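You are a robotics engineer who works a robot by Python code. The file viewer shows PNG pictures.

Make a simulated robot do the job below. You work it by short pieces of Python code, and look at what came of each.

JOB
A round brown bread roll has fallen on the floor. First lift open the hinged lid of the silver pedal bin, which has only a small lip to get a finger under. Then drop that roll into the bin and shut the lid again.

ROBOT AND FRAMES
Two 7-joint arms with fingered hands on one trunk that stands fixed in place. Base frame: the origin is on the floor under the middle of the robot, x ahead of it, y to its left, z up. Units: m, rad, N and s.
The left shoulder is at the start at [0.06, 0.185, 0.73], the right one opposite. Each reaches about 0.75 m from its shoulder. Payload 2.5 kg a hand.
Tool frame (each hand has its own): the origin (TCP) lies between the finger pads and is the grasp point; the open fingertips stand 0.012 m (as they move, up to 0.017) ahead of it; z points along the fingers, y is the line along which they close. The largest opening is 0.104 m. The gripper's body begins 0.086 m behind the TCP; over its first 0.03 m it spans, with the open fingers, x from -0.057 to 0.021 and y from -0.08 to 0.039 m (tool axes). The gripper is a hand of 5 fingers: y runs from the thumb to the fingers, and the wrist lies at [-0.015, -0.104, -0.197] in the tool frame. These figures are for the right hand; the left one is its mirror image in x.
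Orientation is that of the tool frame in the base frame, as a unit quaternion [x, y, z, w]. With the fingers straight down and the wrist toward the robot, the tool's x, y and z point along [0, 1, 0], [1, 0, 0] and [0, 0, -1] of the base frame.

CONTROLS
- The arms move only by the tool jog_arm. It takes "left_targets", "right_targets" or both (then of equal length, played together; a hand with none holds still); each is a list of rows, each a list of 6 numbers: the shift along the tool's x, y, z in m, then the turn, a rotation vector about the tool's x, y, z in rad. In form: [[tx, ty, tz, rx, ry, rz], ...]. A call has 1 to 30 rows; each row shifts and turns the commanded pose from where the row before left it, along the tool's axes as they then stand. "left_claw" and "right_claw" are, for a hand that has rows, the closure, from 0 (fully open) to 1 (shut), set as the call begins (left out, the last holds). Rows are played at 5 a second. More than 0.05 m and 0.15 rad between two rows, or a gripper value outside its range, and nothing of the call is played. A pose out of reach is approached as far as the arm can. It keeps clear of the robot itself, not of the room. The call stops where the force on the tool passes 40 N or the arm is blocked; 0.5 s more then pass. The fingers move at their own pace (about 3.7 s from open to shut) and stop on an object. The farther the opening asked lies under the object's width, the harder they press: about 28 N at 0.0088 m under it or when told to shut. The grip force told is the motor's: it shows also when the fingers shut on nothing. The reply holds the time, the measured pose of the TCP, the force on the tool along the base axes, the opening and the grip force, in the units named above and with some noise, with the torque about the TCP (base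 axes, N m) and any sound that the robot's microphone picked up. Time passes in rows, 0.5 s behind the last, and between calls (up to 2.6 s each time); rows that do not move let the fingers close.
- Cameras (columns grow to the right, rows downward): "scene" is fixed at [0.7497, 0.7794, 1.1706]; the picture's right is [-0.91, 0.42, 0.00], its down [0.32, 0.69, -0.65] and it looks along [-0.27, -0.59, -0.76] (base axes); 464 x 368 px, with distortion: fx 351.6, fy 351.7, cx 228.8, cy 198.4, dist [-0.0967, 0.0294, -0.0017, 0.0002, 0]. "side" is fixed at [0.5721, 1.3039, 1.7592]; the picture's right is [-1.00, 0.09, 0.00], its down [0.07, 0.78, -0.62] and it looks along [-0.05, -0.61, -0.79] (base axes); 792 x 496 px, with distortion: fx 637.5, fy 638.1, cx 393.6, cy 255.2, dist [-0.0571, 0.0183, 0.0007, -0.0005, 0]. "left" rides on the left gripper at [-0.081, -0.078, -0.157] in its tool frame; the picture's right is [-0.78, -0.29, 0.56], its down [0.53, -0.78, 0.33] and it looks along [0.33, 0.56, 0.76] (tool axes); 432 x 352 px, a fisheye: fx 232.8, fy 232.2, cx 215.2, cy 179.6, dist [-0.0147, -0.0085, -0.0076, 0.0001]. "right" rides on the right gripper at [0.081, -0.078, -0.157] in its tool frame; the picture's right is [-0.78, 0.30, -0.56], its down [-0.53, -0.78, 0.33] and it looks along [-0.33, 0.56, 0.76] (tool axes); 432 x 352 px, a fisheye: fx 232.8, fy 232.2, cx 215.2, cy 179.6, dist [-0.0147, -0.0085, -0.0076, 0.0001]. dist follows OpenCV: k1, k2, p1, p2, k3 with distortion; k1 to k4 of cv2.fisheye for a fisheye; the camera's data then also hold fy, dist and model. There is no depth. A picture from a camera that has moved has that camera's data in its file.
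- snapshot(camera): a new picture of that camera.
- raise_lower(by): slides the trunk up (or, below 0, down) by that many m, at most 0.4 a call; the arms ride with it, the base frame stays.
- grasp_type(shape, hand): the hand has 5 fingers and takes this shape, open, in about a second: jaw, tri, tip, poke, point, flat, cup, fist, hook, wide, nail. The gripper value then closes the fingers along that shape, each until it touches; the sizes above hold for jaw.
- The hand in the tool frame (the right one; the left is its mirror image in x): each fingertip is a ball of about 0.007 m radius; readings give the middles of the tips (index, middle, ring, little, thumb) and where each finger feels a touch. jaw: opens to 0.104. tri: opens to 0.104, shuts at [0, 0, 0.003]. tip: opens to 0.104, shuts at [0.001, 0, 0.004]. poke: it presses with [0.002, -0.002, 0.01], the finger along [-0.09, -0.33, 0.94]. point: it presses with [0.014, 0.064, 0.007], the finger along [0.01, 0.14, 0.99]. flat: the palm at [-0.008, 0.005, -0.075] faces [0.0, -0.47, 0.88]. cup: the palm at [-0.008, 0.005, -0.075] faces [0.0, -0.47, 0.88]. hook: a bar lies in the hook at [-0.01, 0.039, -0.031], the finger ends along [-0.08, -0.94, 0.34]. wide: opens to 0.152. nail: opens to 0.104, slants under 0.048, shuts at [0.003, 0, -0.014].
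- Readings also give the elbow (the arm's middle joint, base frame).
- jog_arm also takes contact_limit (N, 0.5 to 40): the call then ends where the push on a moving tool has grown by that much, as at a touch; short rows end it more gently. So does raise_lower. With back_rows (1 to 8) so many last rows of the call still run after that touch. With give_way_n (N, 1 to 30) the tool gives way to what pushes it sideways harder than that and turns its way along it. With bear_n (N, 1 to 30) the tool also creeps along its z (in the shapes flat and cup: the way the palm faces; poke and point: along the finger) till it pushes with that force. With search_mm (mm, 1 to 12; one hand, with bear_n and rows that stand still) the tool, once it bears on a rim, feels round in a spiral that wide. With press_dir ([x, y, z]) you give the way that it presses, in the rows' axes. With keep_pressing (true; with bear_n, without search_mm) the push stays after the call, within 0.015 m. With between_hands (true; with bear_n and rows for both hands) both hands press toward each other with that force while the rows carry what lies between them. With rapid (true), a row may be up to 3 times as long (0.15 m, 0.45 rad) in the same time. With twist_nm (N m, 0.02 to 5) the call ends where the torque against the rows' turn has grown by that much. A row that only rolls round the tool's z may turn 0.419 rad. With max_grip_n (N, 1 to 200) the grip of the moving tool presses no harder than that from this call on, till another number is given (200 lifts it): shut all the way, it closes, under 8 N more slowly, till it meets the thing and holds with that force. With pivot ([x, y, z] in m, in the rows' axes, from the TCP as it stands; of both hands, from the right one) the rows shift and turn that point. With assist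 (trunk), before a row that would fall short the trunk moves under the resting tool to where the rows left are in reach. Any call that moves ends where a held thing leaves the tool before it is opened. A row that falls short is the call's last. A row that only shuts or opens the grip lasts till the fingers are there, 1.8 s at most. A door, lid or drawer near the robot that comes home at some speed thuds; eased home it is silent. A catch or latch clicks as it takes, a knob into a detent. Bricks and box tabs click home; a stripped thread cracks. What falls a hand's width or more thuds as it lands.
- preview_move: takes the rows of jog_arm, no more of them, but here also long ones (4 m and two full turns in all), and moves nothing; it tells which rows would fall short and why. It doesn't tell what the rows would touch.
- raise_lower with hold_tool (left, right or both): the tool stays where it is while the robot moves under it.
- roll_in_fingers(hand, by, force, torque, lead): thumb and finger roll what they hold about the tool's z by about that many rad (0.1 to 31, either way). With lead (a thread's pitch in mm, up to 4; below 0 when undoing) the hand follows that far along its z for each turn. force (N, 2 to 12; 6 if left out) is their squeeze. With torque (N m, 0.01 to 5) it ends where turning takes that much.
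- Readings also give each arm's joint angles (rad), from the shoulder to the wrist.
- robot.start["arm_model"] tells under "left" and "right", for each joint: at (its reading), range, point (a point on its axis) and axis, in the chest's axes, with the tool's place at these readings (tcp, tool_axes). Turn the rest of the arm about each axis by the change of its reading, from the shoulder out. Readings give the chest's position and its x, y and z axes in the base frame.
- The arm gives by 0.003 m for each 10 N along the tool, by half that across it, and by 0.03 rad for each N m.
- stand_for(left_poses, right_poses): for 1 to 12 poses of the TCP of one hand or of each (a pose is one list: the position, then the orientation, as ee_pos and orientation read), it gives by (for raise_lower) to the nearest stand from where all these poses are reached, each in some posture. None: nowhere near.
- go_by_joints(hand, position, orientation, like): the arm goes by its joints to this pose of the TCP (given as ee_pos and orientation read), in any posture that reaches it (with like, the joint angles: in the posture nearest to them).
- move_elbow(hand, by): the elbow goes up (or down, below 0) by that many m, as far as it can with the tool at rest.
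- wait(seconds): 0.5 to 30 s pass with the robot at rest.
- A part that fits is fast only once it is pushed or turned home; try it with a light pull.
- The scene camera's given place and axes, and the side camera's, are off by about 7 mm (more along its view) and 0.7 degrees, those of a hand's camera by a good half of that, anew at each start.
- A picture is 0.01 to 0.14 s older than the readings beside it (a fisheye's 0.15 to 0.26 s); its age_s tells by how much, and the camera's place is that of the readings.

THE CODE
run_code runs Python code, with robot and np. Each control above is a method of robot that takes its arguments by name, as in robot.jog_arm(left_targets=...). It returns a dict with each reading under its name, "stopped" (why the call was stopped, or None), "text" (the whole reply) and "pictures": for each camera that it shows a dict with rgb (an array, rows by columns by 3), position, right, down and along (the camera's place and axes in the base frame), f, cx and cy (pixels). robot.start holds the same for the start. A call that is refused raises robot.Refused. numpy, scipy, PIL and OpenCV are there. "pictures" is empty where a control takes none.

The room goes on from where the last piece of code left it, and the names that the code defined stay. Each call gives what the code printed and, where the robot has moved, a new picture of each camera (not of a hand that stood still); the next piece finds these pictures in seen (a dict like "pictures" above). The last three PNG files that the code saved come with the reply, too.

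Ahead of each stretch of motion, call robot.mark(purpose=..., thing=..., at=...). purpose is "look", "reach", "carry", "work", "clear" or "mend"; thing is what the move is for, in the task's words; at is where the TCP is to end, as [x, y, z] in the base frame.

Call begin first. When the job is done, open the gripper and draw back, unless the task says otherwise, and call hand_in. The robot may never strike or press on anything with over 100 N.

Request:
begin()

```text
The code runs in /workdir/runs/start0.
clock: 0.0
left_ee_pos: [0.3551, 0.3897, 0.8288]
left_orientation: [0.708, 0.706, 0.0, 0.0]
left_force: [1.1, 0.0, 0.0]
left_moment: [-0.03, 0.0, 0.0]
left_width: 0.1034
left_grip_force: 0.1
left_shape: jaw
left_fingertips: [[-0.0057, 0.0578, 0.003], [0.0109, 0.0597, 0.0042], [0.0279, 0.0598, 0.0007], [0.0433, 0.0567, -0.0194], [0.0007, -0.0589, 0.002]]
left_joint angles: [0.077, 1.974, 0.696, 1.491, 1.901, -1.679, 0.178]
left_elbow: [0.0673, 0.4291, 0.8466]
right_ee_pos: [0.5272, 0.0329, 0.7244]
right_orientation: [0.707, 0.707, -0.002, 0.0]
right_force: [-0.7, 0.3, -1.0]
right_moment: [-0.01, 0.0, 0.02]
right_width: 0.1038
right_grip_force: 0.1
right_shape: jaw
right_fingertips: [[0.0055, 0.0576, 0.0027], [-0.0109, 0.0592, 0.0036], [-0.0275, 0.0594, 0.0007], [-0.0427, 0.057, -0.0185], [0.0004, -0.0589, 0.0018]]
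right_joint angles: [1.658, -0.019, -0.874, 1.206, 0.749, -1.901, 0.873]
right_elbow: [0.327, -0.1682, 0.7681]
trunk travel left (down, up): [-0.285, 0.565]
chest position: [0.0027, 0.0017, 0.73]
chest axes: [[1.0, -0.0002, -0.0033], [0.0002, 1.0, -0.0022], [0.0033, 0.0022, 1.0]]
at 0 s; pictures: scene, right, left, side
```

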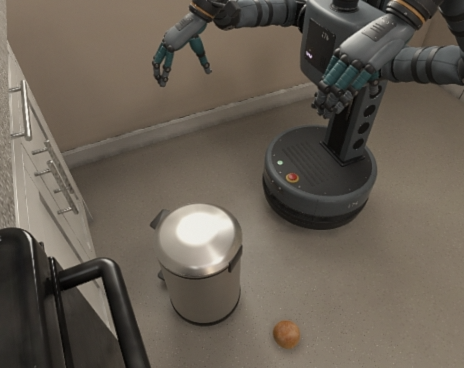

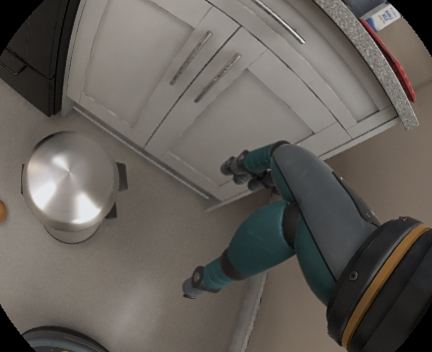

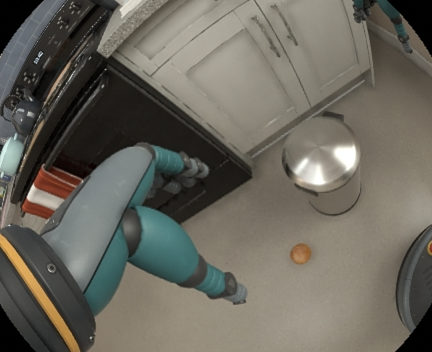

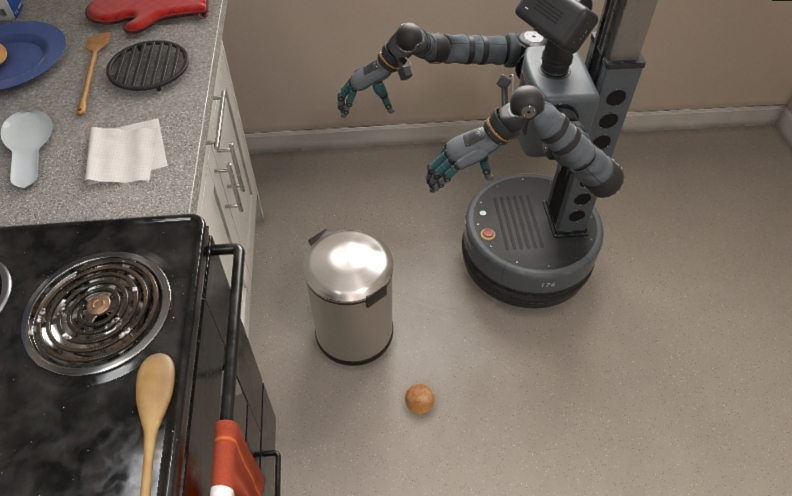

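```python
import cv2, json
from PIL import Image
S=robot.start
print(S.keys())
P=S['pictures']
for k,v in P.items():
    print(k,{a:(b if a!='rgb' else b.shape) for a,b in v.items()})
print(S['arm_model'])
def crop(pic,x0,y0,x1,y1,s,name):
    im=Image.fromarray(pic['rgb'][y0:y1,x0:x1]).resize(((x1-x0)*s,(y1-y0)*s),Image.BICUBIC)
    im.save(name)
crop(P['side'],290,215,450,425,5,'a.png')
crop(P['scene'],135,190,315,360,6,'b.png')
crop(P['right'],0,110,150,260,6,'c.png')
```

```text
dict_keys(['stopped', 'text', 'clock', 'left_ee_pos', 'left_orientation', 'left_force', 'left_moment', 'left_width', 'left_grip_force', 'left_shape', 'left_fingertips', 'left_joint angles', 'left_elbow', 'right_ee_pos', 'right_orientation', 'right_force', 'right_moment', 'right_width', 'right_grip_force', 'right_shape', 'right_fingertips', 'right_joint angles', 'right_elbow', 'trunk travel left (down, up)', 'chest position', 'chest axes', 'pictures', 'arm_model'])
scene {'position': array([0.7497, 0.7794, 1.1706]), 'right': array([-0.9076,  0.4199,  0.    ]), 'down': array([ 0.3175,  0.6863, -0.6543]), 'along': array([-0.2748, -0.5939, -0.7562]), 'f': 351.6, 'cx': 228.8, 'cy': 198.4, 'fy': 351.7, 'dist': array([-0.0967,  0.0294, -0.0017,  0.0002,  0.    ]), 'model': 'radial', 'age_s': 0.117, 'rgb': (368, 464, 3)}
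right {'position': array([0.4503, 0.1144, 0.8822]), 'right': array([ 0.2974, -0.7752,  0.5573]), 'down': array([-0.7779, -0.5352, -0.3293]), 'along': array([ 0.5536, -0.3355, -0.7622]), 'f': 232.8, 'cx': 215.2, 'cy': 179.6, 'fy': 232.2, 'dist': array([-0.0147, -0.0085, -0.0076,  0.0001]), 'model': 'fisheye', 'age_s': 0.207, 'rgb': (352, 432, 3)}
left {'position': array([0.2771, 0.3067, 0.9867]), 'right': array([-0.2984, -0.7763, -0.5554]), 'down': array([-0.7771,  0.5354, -0.3307]), 'along': array([ 0.5541,  0.3329, -0.763 ]), 'f': 232.8, 'cx': 215.2, 'cy': 179.6, 'fy': 232.2, 'dist': array([-0.0147, -0.0085, -0.0076,  0.0001]), 'model': 'fisheye', 'age_s': 0.22, 'rgb': (352, 432, 3)}
side {'position': array([0.5721, 1.3039, 1.7592]), 'right': array([-0.9962,  0.0867,  0.    ]), 'down': array([ 0.0683,  0.7846, -0.6162]), 'along': array([-0.0534, -0.6139, -0.7876]), 'f': 637.5, 'cx': 393.6, 'cy': 255.2, 'fy': 638.1, 'dist': array([-0.0571,  0.0183,  0.0007, -0.0005,  0.    ]), 'model': 'radial', 'age_s': 0.11, 'rgb': (496, 792, 3)}
{'left': {'at': [0.07767, 1.97327, 0.69621, 1.49103, 1.89997, -1.67936, 0.1775], 'range': [[-1.15192, 2.96706], [-0.40143, 2.56563], [-2.56563, 2.56563], [0.03491, 2.51327], [-2.86234, 2.86234], [-2.00713, 2.00713], [-3.00197, 3.00197]], 'point': [[0.0576, 0.1232, 0.0004], [0.0576, 0.1834, 0.0006], [0.055, 0.2579, 0.0323], [0.0634, 0.4266, 0.1195], [0.1197, 0.4307, 0.1817], [0.2432, 0.3998, 0.2994], [0.2766, 0.3999, 0.2556]], 'axis': [[0.0, -1.0, -0.0022], [0.9967, -0.0002, 0.0809], [0.0317, -0.9193, -0.3924], [0.6963, 0.302, -0.6512], [-0.7123, 0.1784, -0.6788], [-0.1411, -0.9838, -0.1106], [-0.6063, -0.0024, 0.7952]], 'slides': [False, False, False, False, False, False, False], 'tcp': [0.3488, 0.3854, 0.1027], 'tool_axes': [[0.0007, 1.0, 0.0036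], [1.0, -0.0007, 0.0057], [0.0057, 0.0036, -1.0]]}, 'right': {'at': [1.65859, -0.01955, -0.87511, 1.20585, 0.74944, -1.90101, 0.87266], 'range': [[-1.15192, 2.96706], [-0.40143, 2.56563], [-2.56563, 2.56563], [0.03491, 2.51327], [-2.86234, 2.86234], [-2.00713, 2.00713], [-3.00197, 3.00197]], 'point': [[0.0576, -0.1264, -0.0001], [0.0576, -0.1866, -0.0003], [0.1382, -0.185, 0.0071], [0.325, -0.1661, 0.0371], [0.3675, -0.1122, 0.0855], [0.4172, 0.0131, 0.1946], [0.4506, 0.0132, 0.1508]], 'axis': [[0.0, -1.0, -0.0022], [0.0909, 0.0022, -0.9959], [0.9957, 0.0193, 0.0909], [-0.0573, -0.6424, 0.7642], [0.2869, 0.7226, 0.6289], [0.6095, -0.6442, 0.4621], [0.606, 0.0028, -0.7954]], 'slides': [False, False, False, False, False, False, False], 'tcp': [0.5227, 0.0288, -0.0021], 'tool_axes': [[-0.0003, 1.0, 0.0034], [1.0, 0.0003, 0.0053], [0.0053, 0.0034, -1.0]]}}
at 0 s; pictures: a.png, b.png, c.png
```

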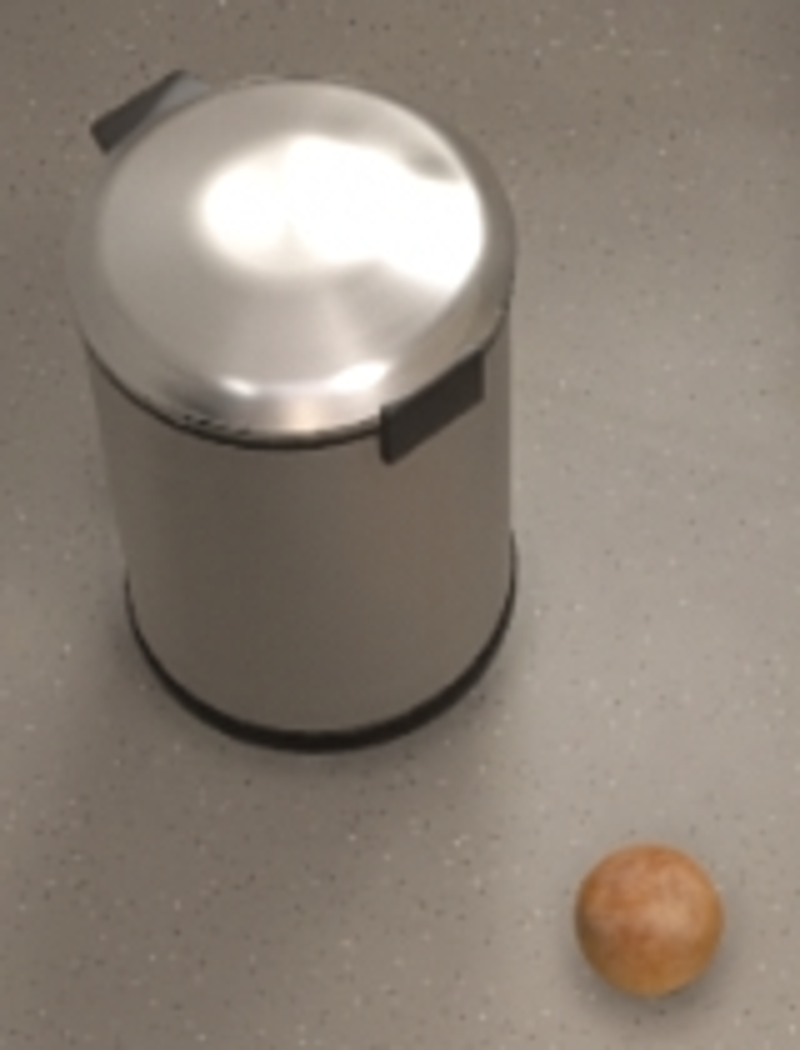

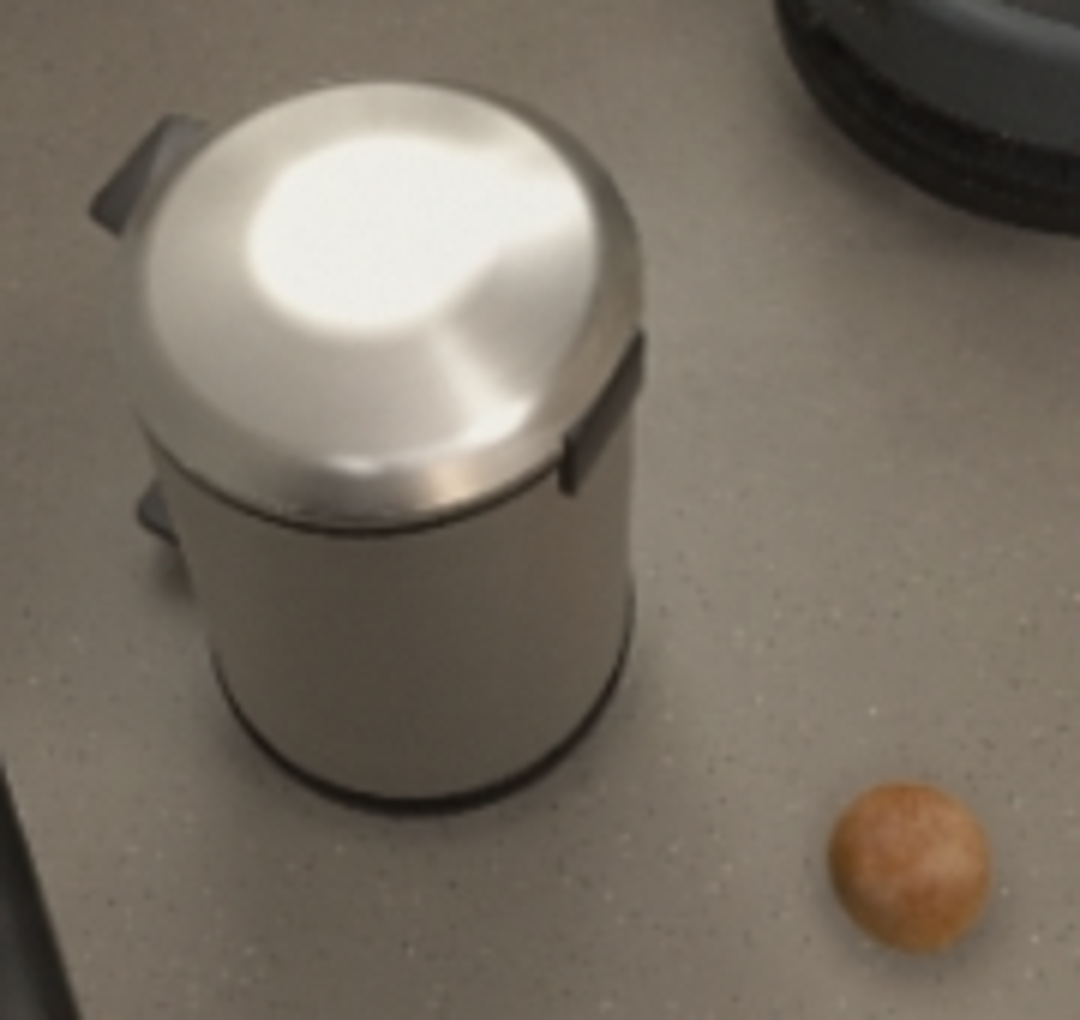

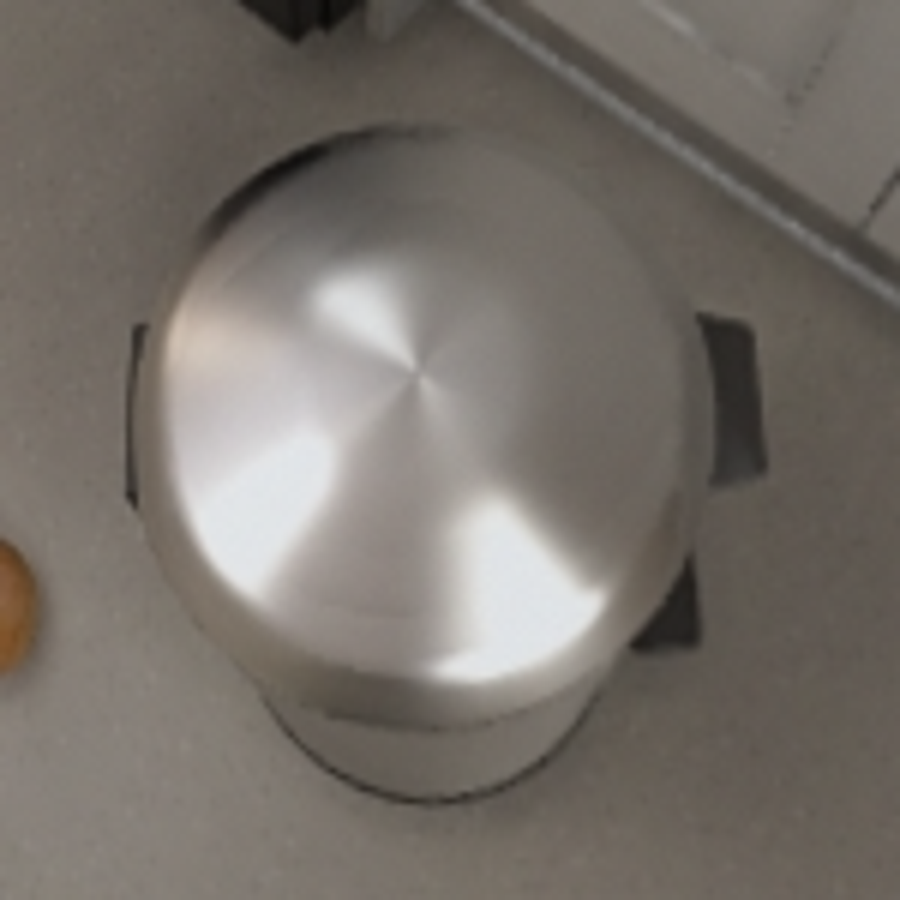

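```python
from scipy.spatial.transform import Rotation as Rot
from scipy.optimize import least_squares
def K(p): return np.array([[p['f'],0,p['cx']],[0,p.get('fy',p['f']),p['cy']],[0,0,1.]])
def Rc(p): return np.array([p['right'],p['down'],p['along']])
def ray(p,u,v):
    pt=np.array([[[u,v]]],float)
    if p['model']=='fisheye': n=cv2.fisheye.undistortPoints(pt,K(p),np.array(p['dist'],float))[0,0]
    else: n=cv2.undistortPoints(pt,K(p),np.array(p['dist'],float))[0,0]
    d=Rc(p).T@np.array([n[0],n[1],1]); return np.array(p['position']),d/np.linalg.norm(d)
def proj(p,X):
    X=np.atleast_2d(np.array(X,float)); c=(X-p['position'])@Rc(p).T
    if p['model']=='fisheye':
        r=np.hypot(c[:,0],c[:,1]); th=np.arctan2(r,c[:,2]); k=p['dist']
        td=th*(1+k[0]*th**2+k[1]*th**4+k[2]*th**6+k[3]*th**8)
        return np.stack([p['f']*td*c[:,0]/r+p['cx'],p['fy']*td*c[:,1]/r+p['cy']],1)
    return cv2.projectPoints(c.reshape(-1,1,3),np.zeros(3),np.zeros(3),K(p),np.array(p['dist'],float))[0].reshape(-1,2)
def tri(obs):
    A=np.zeros((3,3));b=np.zeros(3);rs=[]
    for p,u,v in obs:
        o,d=ray(p,u,v);M=np.eye(3)-np.outer(d,d);A+=M;b+=M@o;rs.append((o,M))
    X=np.linalg.solve(A,b); return X,[round(float(np.linalg.norm(M@(X-o))),4) for o,M in rs]
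def onz(p,u,v,z):
    o,d=ray(p,u,v); return o+d*(z-o[2])/d[2]
np.set_printoptions(precision=4,suppress=True)
crop(P['left'],265,100,385,275,6,'a.png')
sd=lambda u,v:(P['side'],290+(u+.5)/5-.5,215+(v+.5)/5-.5)
sc=lambda u,v:(P['scene'],135+(u+.5)/6-.5,190+(v+.5)/6-.5)
rt=lambda u,v:(P['right'],0+(u+.5)/6-.5,110+(v+.5)/6-.5)
print('lip A',tri([sd(90,128),sc(88,210),rt(752,320)]))
print('lip B',tri([sd(182,68),sc(170,114),rt(768,474)]))
print('hinge A',tri([sd(385,408),sc(568,440),rt(133,325)]))
print('hinge B',tri([sd(484,350),sc(645,332),rt(126,495)]))
print('roll',tri([sd(649,920),sc(910,867)]))
```

```text
lip A (array([0.7128, 0.1307, 0.3548]), [0.0045, 0.0084, 0.0061])
lip B (array([0.6586, 0.0918, 0.3566]), [0.0052, 0.0088, 0.0058])
hinge A (array([0.5568, 0.3446, 0.3598]), [0.0037, 0.0088, 0.0054])
hinge B (array([0.5018, 0.3072, 0.3563]), [0.0035, 0.0101, 0.0074])
roll (array([0.4247, 0.5053, 0.0623]), [0.0053, 0.0053])
at 0 s; pictures: a.png
```

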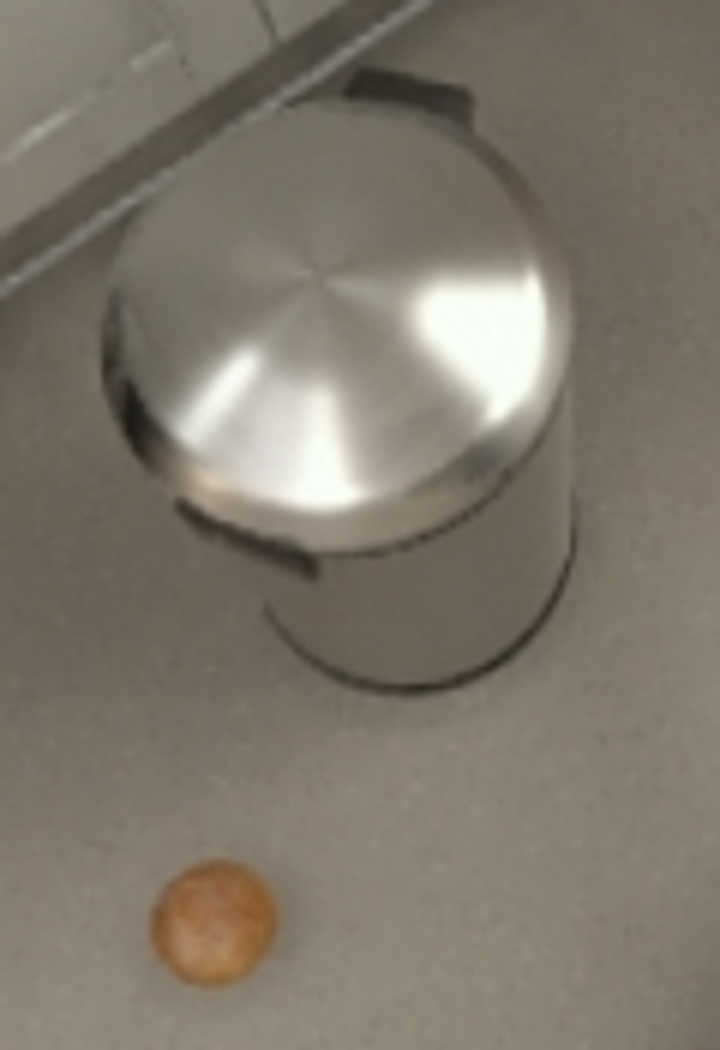

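```python
def snap(cam,n=5):
    ims=[]
    for i in range(n):
        r=robot.snapshot(camera=cam); p=r['pictures'][cam]; ims.append(p['rgb'].astype(float))
    p=dict(p); p['rgb']=np.mean(ims,0).round().astype(np.uint8); return p
P0={c:snap(c,5) for c in ['scene','side','left','right']}
for c in P0: print(c,P0[c]['position'],P0[c]['along'])
def cropg(pic,x0,y0,x1,y1,s,name,g=0.7,pts=None):
    a=(255*(pic['rgb'][y0:y1,x0:x1]/255.)**g).astype(np.uint8)
    a=cv2.resize(a,None,fx=s,fy=s,interpolation=cv2.INTER_CUBIC)
    if pts is not None:
        for u,v in proj(pic,pts):
            if np.isfinite(u) and abs(u)<1e4 and abs(v)<1e4: cv2.circle(a,(int(round((u-x0+.5)*s-.5)),int(round((v-y0+.5)*s-.5))),2,(255,0,0),-1)
    if name: Image.fromarray(a).save(name)
    return a
def tips(r,h):
    return np.array(r[h+'_ee_pos'])+Rot.from_quat(r[h+'_orientation']).apply(np.array(r[h+'_fingertips']))
T=np.vstack([tips(S,'left'),tips(S,'right')])
cropg(P0['side'],325,50,515,200,6,'a.png',pts=T)
cropg(P0['scene'],140,20,390,130,5,'b.png',pts=T)
a=[cropg(P0['side'],300,220,340,260,12,None),cropg(P0['scene'],140,200,180,240,12,None),cropg(P0['right'],100,155,140,195,12,None),cropg(P0['left'],313,100,353,140,12,None)]
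Image.fromarray(np.vstack([np.hstack(a[:2]),np.hstack(a[2:])])).save('c.png')
```

```text
scene [0.7497 0.7794 1.1706] [-0.2748 -0.5939 -0.7562]
side [0.5721 1.3039 1.7592] [-0.0534 -0.6139 -0.7876]
left [0.2771 0.3067 0.9867] [ 0.5541  0.3329 -0.763 ]
right [0.4503 0.1144 0.8822] [ 0.5536 -0.3355 -0.7622]
at 0 s; pictures: a.png, b.png, c.png
```

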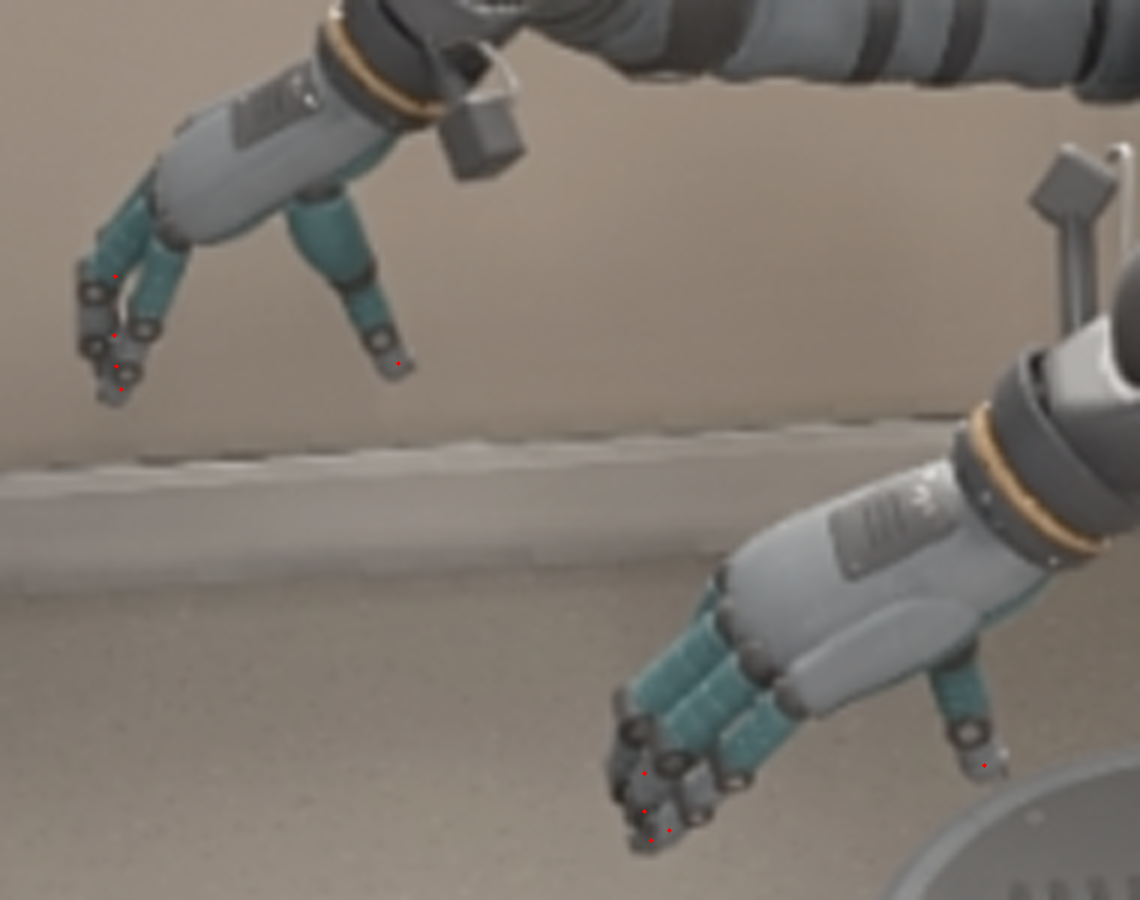

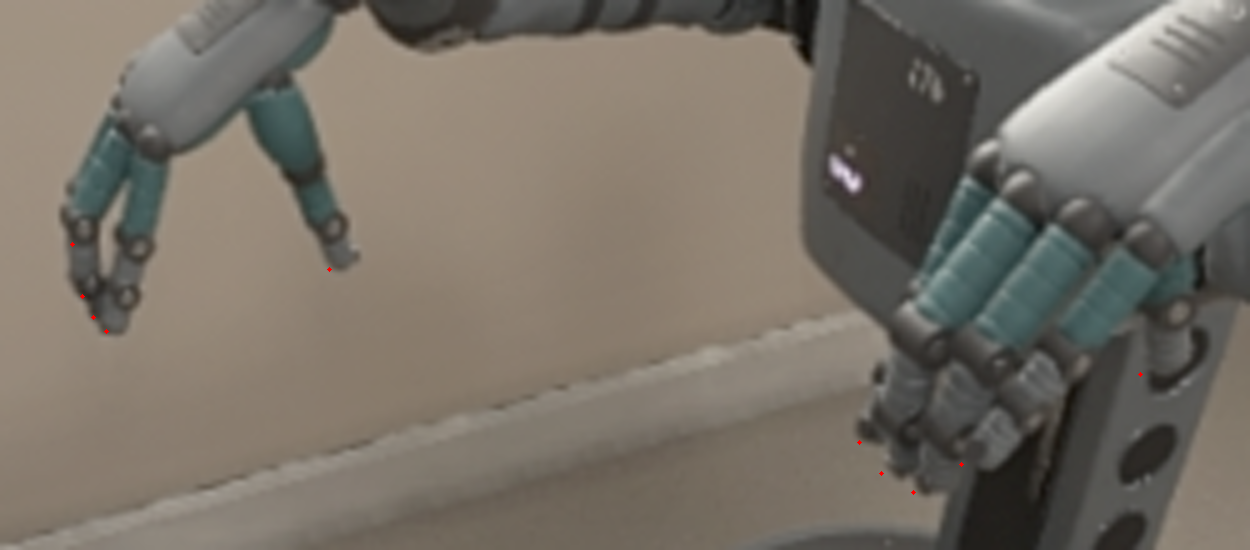

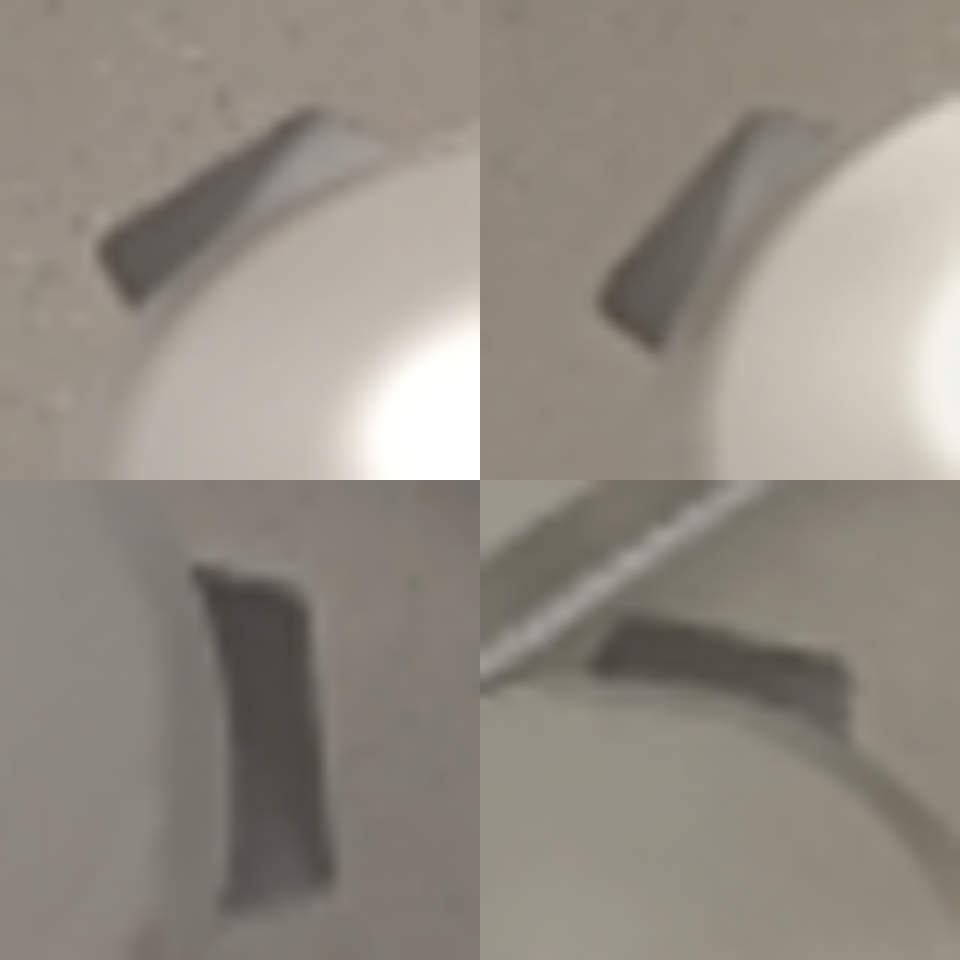

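```python
def px(x0,y0,s,u,v): return (x0+(u+.5)/s-.5,y0+(v+.5)/s-.5)
def adj(p,d):
    q=dict(p); R=Rc(p)
    q['position']=np.array(p['position'])+R.T@d[:3]
    R2=(R.T@Rot.from_rotvec(d[3:]).as_matrix()).T
    q['right'],q['down'],q['along']=R2; return q
cams=['side','scene','right','left']
feat={
'lipA':{'side':px(300,220,12,95,248),'scene':px(140,200,12,594-480,300),'right':px(100,155,12,306,590-480),'left':px(313,100,12,618-480,612-480)},
'lipB':{'side':px(300,220,12,316,104),'scene':px(140,200,12,760-480,106),'right':px(100,155,12,338,888-480),'left':px(313,100,12,853-480,660-480)},
'hA':{'side':sd(385,408)[1:],'scene':sc(570,440)[1:],'right':rt(133,325)[1:],'left':px(265,100,6,175,503)},
'hB':{'side':sd(484,350)[1:],'scene':sc(645,332)[1:],'right':rt(126,495)[1:],'left':px(265,100,6,315,560)},
'roll':{'side':sd(649,920)[1:],'scene':sc(910,867)[1:],'left':px(265,100,6,215,922)},
'apex':{'right':rt(418,374)[1:],'left':px(265,100,6,319,280)},
}
known=[(T[4],'side',px(325,50,6,983,765)),(T[9],'side',px(325,50,6,396,364)),(T[5],'side',px(325,50,6,115,390)),
(T[9],'scene',px(140,20,5,342,257)),(T[5],'scene',px(140,20,5,116,320)),(T[4],'scene',px(140,20,5,1166,360)),
(T[9],'right',(189,290)),(T[4],'left',(240,295))]
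# rim outline (dark line under lid) and foot outline
rim=[('side',sd(*q)[1:]) for q in [(90,345),(140,402),(200,430),(290,443),(360,435),(505,310)]]+[('scene',sc(*q)[1:]) for q in [(160,452),(215,497),(290,525),(360,533),(440,522),(520,490)]]+[('left',px(265,100,6,*q)) for q in [(360,553),(430,530),(500,480),(545,420)]]+[('right',rt(*q)[1:]) for q in [(330,715),(430,729),(520,716)]]
foot=[('side',sd(*q)[1:]) for q in [(126,610),(160,682),(230,735),(320,753),(410,732),(480,675),(516,590)]]+[('scene',sc(*q)[1:]) for q in [(218,690),(260,755),(330,800),(420,816),(510,793),(590,725),(630,640)]]
names=list(feat)
def unpack(x):
    C={c:adj(P0[c],x[6*i:6*i+6]) for i,c in enumerate(cams)}
    F={n:x[24+3*i:27+3*i] for i,n in enumerate(names)}
    return C,F,x[24+3*len(names):]
def res(x):
    C,F,(bx,by,br,bz,fr)=unpack(x); r=[]
    for i,c in enumerate(cams):
        s=1 if i<2 else .55
        r+=list(x[6*i:6*i+3]/(np.array([.005,.005,.009])*s))+list(x[6*i+3:6*i+6]/(0.008*s))
    for n in names:
        for c,uv in feat[n].items(): r+=list((proj(C[c],F[n])[0]-uv)/0.5)
    for X,c,uv in known: r+=list((proj(C[c],X)[0]-uv)/(1.0 if c in cams[:2] else 2))
    for c,uv in rim: r.append((np.linalg.norm(onz(C[c],*uv,bz)[:2]-[bx,by])-br)/.002)
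    for c,uv in foot: r.append((np.linalg.norm(onz(C[c],*uv,0.001)[:2]-[bx,by])-fr)/.002)
    r+=[(F['lipA'][2]-F['lipB'][2])/.001,(F['hA'][2]-F['hB'][2])/.001,(F['apex'][0]-bx)/.001,(F['apex'][1]-by)/.001]
    return np.array(r)
x0=np.r_[np.zeros(24),np.concatenate([tri([(P0[c],*uv) for c,uv in feat[n].items()])[0] for n in names]),.6,.23,.115,.35,.115]
sol=least_squares(res,x0); C,F,B=unpack(sol.x)
sg=np.sqrt(np.diag(np.linalg.inv(sol.jac.T@sol.jac)))
print(sol.cost,len(sol.fun)); print(sol.x[:24].reshape(4,6)); print(F,B); print(sg[24:])
DC={c:sol.x[6*i:6*i+6] for i,c in enumerate(cams)}
for c,w,h in [('side',150/5,154/5),('scene',163/6,171/6),('left',126/6,128/6)]:
    u,v=feat['roll'][c]; D=np.linalg.norm(F['roll']-C[c]['position'])
    print(c,D*np.linalg.norm(ray(C[c],u-w/2,v)[1]-ray(C[c],u+w/2,v)[1]),D*np.linalg.norm(ray(C[c],u,v-h/2)[1]-ray(C[c],u,v+h/2)[1]))
# surroundings
print('cab foot',onz(C['side'],263,220,0),onz(C['scene'],92,218,0),onz(C['right'],206,210,0))
print('oven handle corner',tri([(C['side'],239,249),(C['scene'],108,266)]))
print('cab handle',tri([(C['right'],196,101),(C['left'],297,45)]),tri([(C['right'],171,84),(C['left'],279,57)]))
print('oven corner',onz(C['left'],251,178,0),onz(C['right'],50,117,0))
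```

```text
26.71991315114424 119
[[-0.0001  0.0009 -0.0038  0.0001  0.0006  0.0006]
 [-0.0023 -0.0031  0.0043 -0.0084 -0.0082  0.0046]
 [-0.001  -0.0009 -0.0026  0.001  -0.0049 -0.0027]
 [-0.0001 -0.0026  0.0021  0.0009  0.0045  0.005 ]]
{'lipA': array([0.7164, 0.1315, 0.3522]), 'lipB': array([0.6624, 0.0917, 0.3525]), 'hA': array([0.5597, 0.3467, 0.3572]), 'hB': array([0.5033, 0.3079, 0.3558]), 'roll': array([0.4234, 0.4889, 0.0146]), 'apex': array([0.606 , 0.2283, 0.3822])} [0.6059 0.2281 0.124  0.3411 0.1253]
[0.0016 0.002  0.0025 0.0015 0.002  0.0025 0.0015 0.0017 0.0023 0.0014
 0.0017 0.0023 0.0021 0.0025 0.0052 0.0017 0.0018 0.0037 0.0015 0.0018
 0.0014 0.0039 0.0012]
side 0.08891920209819769 0.08947291369042851
scene 0.08851838931497968 0.08984779683426915
left 0.08945529355805357 0.09046277601240077
cab foot [ 0.9154 -0.2719 -0.    ] [ 0.9153 -0.282   0.    ] [ 0.9162 -0.2787  0.    ]
oven handle corner (array([0.7919, 0.5542, 0.8466]), [0.0002, 0.0002])
cab handle (array([0.8698, 0.0773, 0.5171]), [0.0011, 0.0011]) (array([0.8767, 0.1506, 0.5096]), [0.0002, 0.0002])
oven corner [0.8746 0.5443 0.    ] [0.8679 0.5423 0.    ]
at 0 s; pictures: none, as the robot has not moved
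```

```python
AM=S['arm_model']
def fk(h,q,chest):
    m=AM[h]; R=np.eye(3); t=np.zeros(3); pts=[]
    for i in range(7):
        p=np.array(m['point'][i]); a=np.array(m['axis'][i]); a/=np.linalg.norm(a)
        pts.append(R@p+t)
        Ri=Rot.from_rotvec(a*(q[i]-m['at'][i])).as_matrix()
        t=t+R@(p-Ri@p); R=R@Ri
    return R@np.array(m['tcp'])+t+chest, R@np.array(m['tool_axes']).T, np.array(pts)+chest
ch=np.array(S['chest position'])
print(fk('right',S['right_joint angles'],ch))
for q4 in [0.035,0.3,0.6,2.5]:
    q=np.array(S['right_joint angles']);q[3]=q4;pp=fk('right',q,ch)[2];print(q4,np.linalg.norm(pp[5]-pp[1]))
bc=np.array([B[0],B[1],0]); n=(F['lipA']+F['lipB']-F['hA']-F['hB']);n[2]=0;n/=np.linalg.norm(n); up=np.array([0,0,1.]); t=np.cross(up,n)
def W(a,b,z): return bc+a*n+b*t+z*up
def Bn(X): X=np.array(X)-bc; return np.stack([X@n,X@t,X@up],-1)
print(n,t,{k:Bn(v) for k,v in F.items()})
def Rhand(az,pitch,sup):
    # handshake pose: x up, z at azimuth az; pitch>0 fingers up; sup>0 palm turns up
    az,pitch,sup=np.radians([az,pitch,sup])
    z=np.array([np.cos(az)*np.cos(pitch),np.sin(az)*np.cos(pitch),np.sin(pitch)])
    y=np.array([np.sin(az),-np.cos(az),0]); x=np.cross(y,z)
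    x2=x*np.cos(sup)+y*np.sin(sup); y2=np.cross(z,x2)
    return np.array([x2,y2,z]).T
sph={'mPIP':(-.011,.012,-.033,.01),'rPIP':(-.028,.012,-.036,.01),'lPIP':(-.045,.01,-.045,.01),'lMCP':(-.046,.025,-.083,.012),'thumb':(0,-.06,.002,.009),'th2':(0,-.045,-.05,.012),'palm':(-.045,-.03,-.11,.015)}
itip=np.array([.006,.059,.003])
def clr(X,r):
    b=Bn(X); rr=np.hypot(b[0],b[1]); return np.hypot(max(rr-.125,0),max(b[2]-.375,0))-r if (rr>.125 or b[2]>.375) else max(rr-.125,b[2]-.375)-r
for sup in [30,45,60,75]:
  for pitch in [0,15]:
    for az in [70,80,90]:
        R=Rhand(az,pitch,sup); p=W(.134,-.018,.333)-R@itip; w=p+R@[-.015,-.104,-.197]
        print(sup,pitch,az,'reach %.3f wz %.2f'%(np.linalg.norm(w-[.06,-.185,.47]),w[2]),{k:round(float(clr(p+R@v[:3],v[3])),3) for k,v in sph.items()})
```

```text
(array([0.5255, 0.0303, 0.7279]), array([[ 0.0006,  1.    ,  0.0051],
       [ 1.    , -0.0006,  0.0046],
       [ 0.0046,  0.0051, -1.    ]]), array([[ 0.0603, -0.1247,  0.7299],
       [ 0.0603, -0.1849,  0.7297],
       [ 0.1409, -0.1833,  0.7371],
       [ 0.3277, -0.1646,  0.767 ],
       [ 0.3703, -0.1107,  0.8154],
       [ 0.4201,  0.0144,  0.9246],
       [ 0.4535,  0.0146,  0.8808]]))
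0.035 0.5256554998554479
0.3 0.5251093228292609
0.6 0.5133979387446221
2.5 0.20392079400121974
[ 0.5908 -0.8068  0.    ] [ 0.8068  0.5908 -0.    ] {'lipA': array([0.1432, 0.0321, 0.3522]), 'lipB': array([ 0.1434, -0.0349,  0.3525]), 'hA': array([-0.1231,  0.0328,  0.3572]), 'hB': array([-0.125 , -0.0357,  0.3558]), 'roll': array([-0.3183,  0.0069,  0.0146]), 'apex': array([-0.0001,  0.0002,  0.3822])}
30 0 70 reach 0.436 wz 0.40 {'mPIP': 0.001, 'rPIP': 0.001, 'lPIP': 0.006, 'lMCP': 0.044, 'thumb': 0.003, 'th2': 0.006, 'palm': 0.062}
30 0 80 reach 0.450 wz 0.40 {'mPIP': 0.011, 'rPIP': 0.012, 'lPIP': 0.02, 'lMCP': 0.057, 'thumb': 0.003, 'th2': 0.022, 'palm': 0.079}
30 0 90 reach 0.474 wz 0.40 {'mPIP': 0.021, 'rPIP': 0.023, 'lPIP': 0.032, 'lMCP': 0.068, 'thumb': 0.003, 'th2': 0.037, 'palm': 0.095}
30 15 70 reach 0.442 wz 0.34 {'mPIP': 0.002, 'rPIP': -0.002, 'lPIP': -0.0, 'lMCP': 0.035, 'thumb': 0.001, 'th2': 0.016, 'palm': 0.059}
30 15 80 reach 0.458 wz 0.34 {'mPIP': 0.012, 'rPIP': 0.009, 'lPIP': 0.013, 'lMCP': 0.047, 'thumb': 0.001, 'th2': 0.032, 'palm': 0.076}
30 15 90 reach 0.484 wz 0.34 {'mPIP': 0.022, 'rPIP': 0.02, 'lPIP': 0.025, 'lMCP': 0.058, 'thumb': 0.009, 'th2': 0.047, 'palm': 0.091}
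45 0 70 reach 0.448 wz 0.43 {'mPIP': 0.002, 'rPIP': 0.001, 'lPIP': 0.006, 'lMCP': 0.043, 'thumb': 0.029, 'th2': 0.021, 'palm': 0.062}
45 0 80 reach 0.465 wz 0.43 {'mPIP': 0.012, 'rPIP': 0.012, 'lPIP': 0.019, 'lMCP': 0.056, 'thumb': 0.029, 'th2': 0.031, 'palm': 0.079}
45 0 90 reach 0.491 wz 0.43 {'mPIP': 0.021, 'rPIP': 0.023, 'lPIP': 0.032, 'lMCP': 0.068, 'thumb': 0.029, 'th2': 0.043, 'palm': 0.094}
45 15 70 reach 0.444 wz 0.38 {'mPIP': 0.006, 'rPIP': 0.002, 'lPIP': 0.004, 'lMCP': 0.037, 'thumb': 0.026, 'th2': 0.025, 'palm': 0.066}
45 15 80 reach 0.465 wz 0.38 {'mPIP': 0.016, 'rPIP': 0.013, 'lPIP': 0.017, 'lMCP': 0.05, 'thumb': 0.026, 'th2': 0.039, 'palm': 0.082}
45 15 90 reach 0.495 wz 0.38 {'mPIP': 0.025, 'rPIP': 0.024, 'lPIP': 0.03, 'lMCP': 0.062, 'thumb': 0.03, 'th2': 0.052, 'palm': 0.097}
60 0 70 reach 0.470 wz 0.46 {'mPIP': 0.005, 'rPIP': 0.002, 'lPIP': 0.006, 'lMCP': 0.043, 'thumb': 0.049, 'th2': 0.039, 'palm': 0.063}
60 0 80 reach 0.491 wz 0.46 {'mPIP': 0.014, 'rPIP': 0.013, 'lPIP': 0.02, 'lMCP': 0.056, 'thumb': 0.049, 'th2': 0.046, 'palm': 0.079}
60 0 90 reach 0.520 wz 0.46 {'mPIP': 0.022, 'rPIP': 0.023, 'lPIP': 0.032, 'lMCP': 0.068, 'thumb': 0.049, 'th2': 0.053, 'palm': 0.093}
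60 15 70 reach 0.458 wz 0.41 {'mPIP': 0.012, 'rPIP': 0.007, 'lPIP': 0.009, 'lMCP': 0.041, 'thumb': 0.045, 'th2': 0.04, 'palm': 0.072}
60 15 80 reach 0.485 wz 0.41 {'mPIP': 0.021, 'rPIP': 0.018, 'lPIP': 0.022, 'lMCP': 0.054, 'thumb': 0.046, 'th2': 0.051, 'palm': 0.088}
60 15 90 reach 0.519 wz 0.41 {'mPIP': 0.029, 'rPIP': 0.028, 'lPIP': 0.035, 'lMCP': 0.066, 'thumb': 0.049, 'th2': 0.061, 'palm': 0.102}
75 0 70 reach 0.500 wz 0.49 {'mPIP': 0.01, 'rPIP': 0.005, 'lPIP': 0.008, 'lMCP': 0.044, 'thumb': 0.062, 'th2': 0.054, 'palm': 0.07}
75 0 80 reach 0.526 wz 0.49 {'mPIP': 0.017, 'rPIP': 0.015, 'lPIP': 0.02, 'lMCP': 0.056, 'thumb': 0.062, 'th2': 0.059, 'palm': 0.084}
75 0 90 reach 0.556 wz 0.49 {'mPIP': 0.024, 'rPIP': 0.024, 'lPIP': 0.032, 'lMCP': 0.068, 'thumb': 0.062, 'th2': 0.064, 'palm': 0.096}
75 15 70 reach 0.484 wz 0.43 {'mPIP': 0.018, 'rPIP': 0.013, 'lPIP': 0.015, 'lMCP': 0.046, 'thumb': 0.059, 'th2': 0.056, 'palm': 0.079}
75 15 80 reach 0.516 wz 0.43 {'mPIP': 0.026, 'rPIP': 0.023, 'lPIP': 0.027, 'lMCP': 0.058, 'thumb': 0.061, 'th2': 0.064, 'palm': 0.094}
75 15 90 reach 0.553 wz 0.43 {'mPIP': 0.033, 'rPIP': 0.032, 'lPIP': 0.039, 'lMCP': 0.07, 'thumb': 0.063, 'th2': 0.071, 'palm': 0.107}
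at 0 s; pictures: none, as the robot has not moved
```

```python
def ik(h,p,R,q0,chest,w=0.02):
    rg=np.array(AM[h]['range']); q0=np.clip(q0,rg[:,0]+.03,rg[:,1]-.03)
    def f(q):
        a,b,_=fk(h,q,chest); return np.r_[(a-p)*10,Rot.from_matrix(b@R.T).as_rotvec()*2,w*(q-q0)]
    s=least_squares(f,q0,bounds=(rg[:,0]+.02,rg[:,1]-.02)); return s.x,np.linalg.norm(s.fun[:3])/10,np.linalg.norm(s.fun[3:6])/2
def Rdown(az,tilt=0):
    a=np.radians(az); y=np.array([np.cos(a),np.sin(a),0]); z=np.array([0,0,-1.]); x=np.cross(y,z)
    R=np.array([x,y,z]).T; return R@Rot.from_rotvec([-np.radians(tilt),0,0]).as_matrix()
def pose(p,R): return list(map(float,p))+list(map(float,Rot.from_matrix(R).as_quat()))
Rl=Rhand(85,5,48); pl=W(.134,-.018,.325)-Rl@itip
print(robot.stand_for(left_poses=[pose([.423,.489,.016],Rdown(30)),pose(W(0,-.02,.36),Rdown(10))],right_poses=[pose(pl,Rl),pose(pl+.03*n,Rl)]))
for dz in [-.2,-.25,-.285]:
    c=ch+[0,0,dz]
    q,e1,e2=ik('left',np.array([.423,.489,.016]),Rdown(30),np.array(S['left_joint angles']),c); print(dz,'L',q,round(e1,4),fk('left',q,c)[2][3])
    q,e1,e2=ik('right',pl,Rl,np.array(S['right_joint angles']),c); print(dz,'R',q,round(e1,4),fk('right',q,c)[2][3])
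print(pl,Rl, Bn(pl+Rl@[.081,-.078,-.157]))
```

```text
{'stopped': None, 'text': 'by: None', 'by': None, 'pictures': {}}
-0.2 L [ 0.169   0.6448 -0.0213  0.8941  0.5598 -0.5555  0.2147] 0.0 [0.1171 0.3474 0.3214]
-0.2 R [ 0.8975 -0.1115 -0.2329  0.8892  1.0201 -0.9723  1.3616] 0.0 [ 0.2823 -0.15    0.3787]
-0.25 L [ 0.0613  0.7544 -0.0089  1.1688  0.554  -0.7209  0.374 ] 0.0 [0.093  0.3702 0.2857]
-0.25 R [ 0.9551 -0.1116 -0.2259  0.9814  0.9563 -1.0607  1.5016] 0.0 [ 0.2907 -0.1501  0.3418]
-0.285 L [ 0.011   0.8381  0.0034  1.3115  0.5851 -0.8138  0.4513] 0.0 [0.0829 0.3862 0.2657]
-0.285 R [ 1.0129 -0.1135 -0.2209  1.0136  0.9301 -1.1165  1.5795] 0.0 [ 0.2982 -0.1498  0.3204]
[0.6262 0.1067 0.3644] [[ 0.7352  0.6722  0.0868]
 [-0.1229  0.0062  0.9924]
 [ 0.6666 -0.7403  0.0872]] [ 0.2402 -0.1588  0.4625]
at 0 s; pictures: scene, side
```

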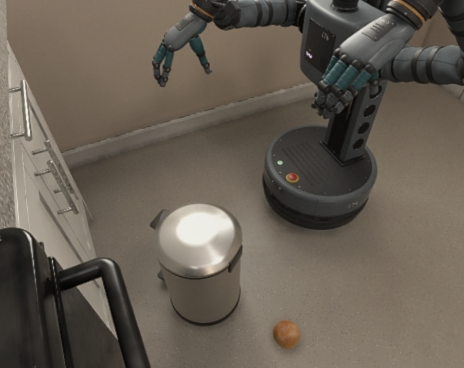

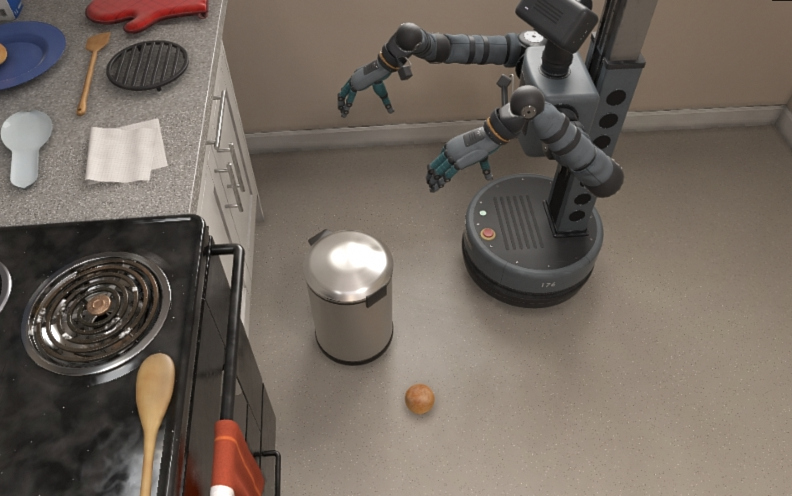

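```python
print('roll',robot.stand_for(left_poses=[pose([.423,.489,.016],Rdown(30))])['by'])
print('drop',robot.stand_for(left_poses=[pose(W(0,-.02,.36),Rdown(10))])['by'])
for az,pi,su in [(85,5,48),(80,5,45),(80,0,45),(75,0,45)]:
    R=Rhand(az,pi,su); p=W(.134,-.018,.325)-R@itip
    print(az,pi,su,[ (robot.stand_for(right_poses=[pose(p+d,R)])['by'],round(np.linalg.norm(p+d+R@[-.015,-.104,-.197]-[.06,-.185,.48]),3)) for d in [0*n,.03*n,.03*n-.03*t]])
```

```text
roll -0.2
drop -0.2
85 5 48 [(-0.2, np.float64(0.483)), (None, np.float64(0.496)), (-0.2, np.float64(0.47))]
80 5 45 [(-0.2, np.float64(0.466)), (-0.2, np.float64(0.478)), (-0.2, np.float64(0.451))]
80 0 45 [(-0.2, np.float64(0.467)), (-0.2, np.float64(0.478)), (-0.2, np.float64(0.451))]
75 0 45 [(-0.2, np.float64(0.457)), (-0.2, np.float64(0.467)), (-0.2, np.float64(0.44))]
at 0 s; pictures: scene, side
```

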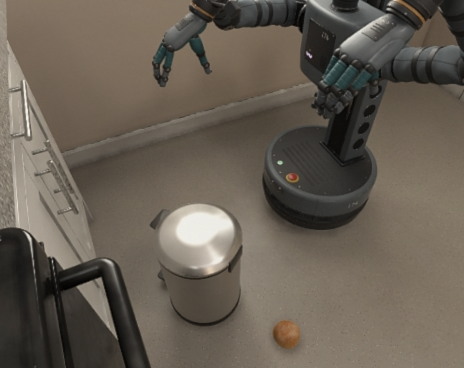

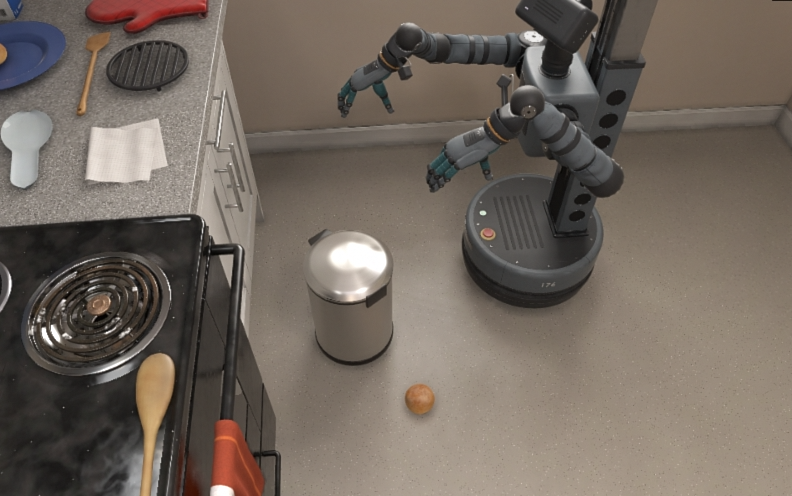

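```python
robot.mark(purpose='reach',thing='lip of the pedal bin lid',at=[0.527,0.033,0.504])
r=robot.grasp_type(shape='tip',hand='right')
r=robot.raise_lower(by=-0.22)
print(r['text'])
def csnap(c,k=3): return adj(snap(c,k),DC[c])
Q={c:csnap(c) for c in cams}
def around(pic,X,hw,s,name,pts=None,g=0.7):
    u,v=proj(pic,X)[0].astype(int); H,Wd=pic['rgb'].shape[:2]
    x0=int(np.clip(u-hw,0,Wd-2*hw)); y0=int(np.clip(v-hw,0,H-2*hw)); print(name,x0,y0,s)
    return cropg(pic,x0,y0,x0+2*hw,y0+2*hw,s,name,g,pts)
Xh=np.array(r['right_ee_pos'])+[0,0,.05]
around(Q['side'],Xh,50,8,'a.png',tips(r,'right'));around(Q['scene'],Xh,50,8,'b.png',tips(r,'right'));_=around(Q['left'],Xh,50,8,'c.png',tips(r,'right'))
```

```text
clock: 4.2
left_ee_pos: [0.3534, 0.3887, 0.6106]
left_orientation: [0.708, 0.706, -0.001, 0.0]
left_force: [-0.4, -0.1, -0.1]
left_moment: [-0.01, 0.0, 0.0]
left_width: 0.1034
left_grip_force: 0.1
left_shape: jaw
left_fingertips: [[-0.0057, 0.0578, 0.003], [0.0109, 0.0597, 0.0042], [0.0279, 0.0598, 0.0007], [0.0433, 0.0567, -0.0194], [0.0007, -0.0589, 0.002]]
left_joint angles: [0.073, 1.976, 0.7, 1.485, 1.902, -1.681, 0.175]
left_elbow: [0.0663, 0.4277, 0.6319]
right_ee_pos: [0.5269, 0.0323, 0.5046]
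right_orientation: [0.707, 0.707, -0.002, -0.001]
right_force: [0.4, 0.0, -0.3]
right_moment: [-0.02, 0.02, 0.04]
right_width: 0.1042
right_grip_force: 0.0
right_shape: tip
right_fingertips: [[0.0001, 0.0592, 0.0024], [-0.0092, -0.004, -0.0474], [-0.0252, -0.007, -0.0547], [-0.0362, -0.0082, -0.0607], [-0.0002, -0.0593, 0.0019]]
right_joint angles: [1.662, -0.023, -0.876, 1.199, 0.749, -1.901, 0.871]
right_elbow: [0.3271, -0.1655, 0.5443]
trunk travel left (down, up): [-0.065, 0.785]
chest position: [0.0015, 0.001, 0.5109]
chest axes: [[1.0, 0.0, -0.0033], [0.0, 1.0, -0.0022], [0.0033, 0.0022, 1.0]]
a.png 319 110 8
b.png 141 81 8
c.png 327 0 8
at 4 s; pictures: scene, right, left, side, a.png, b.png, c.png
```

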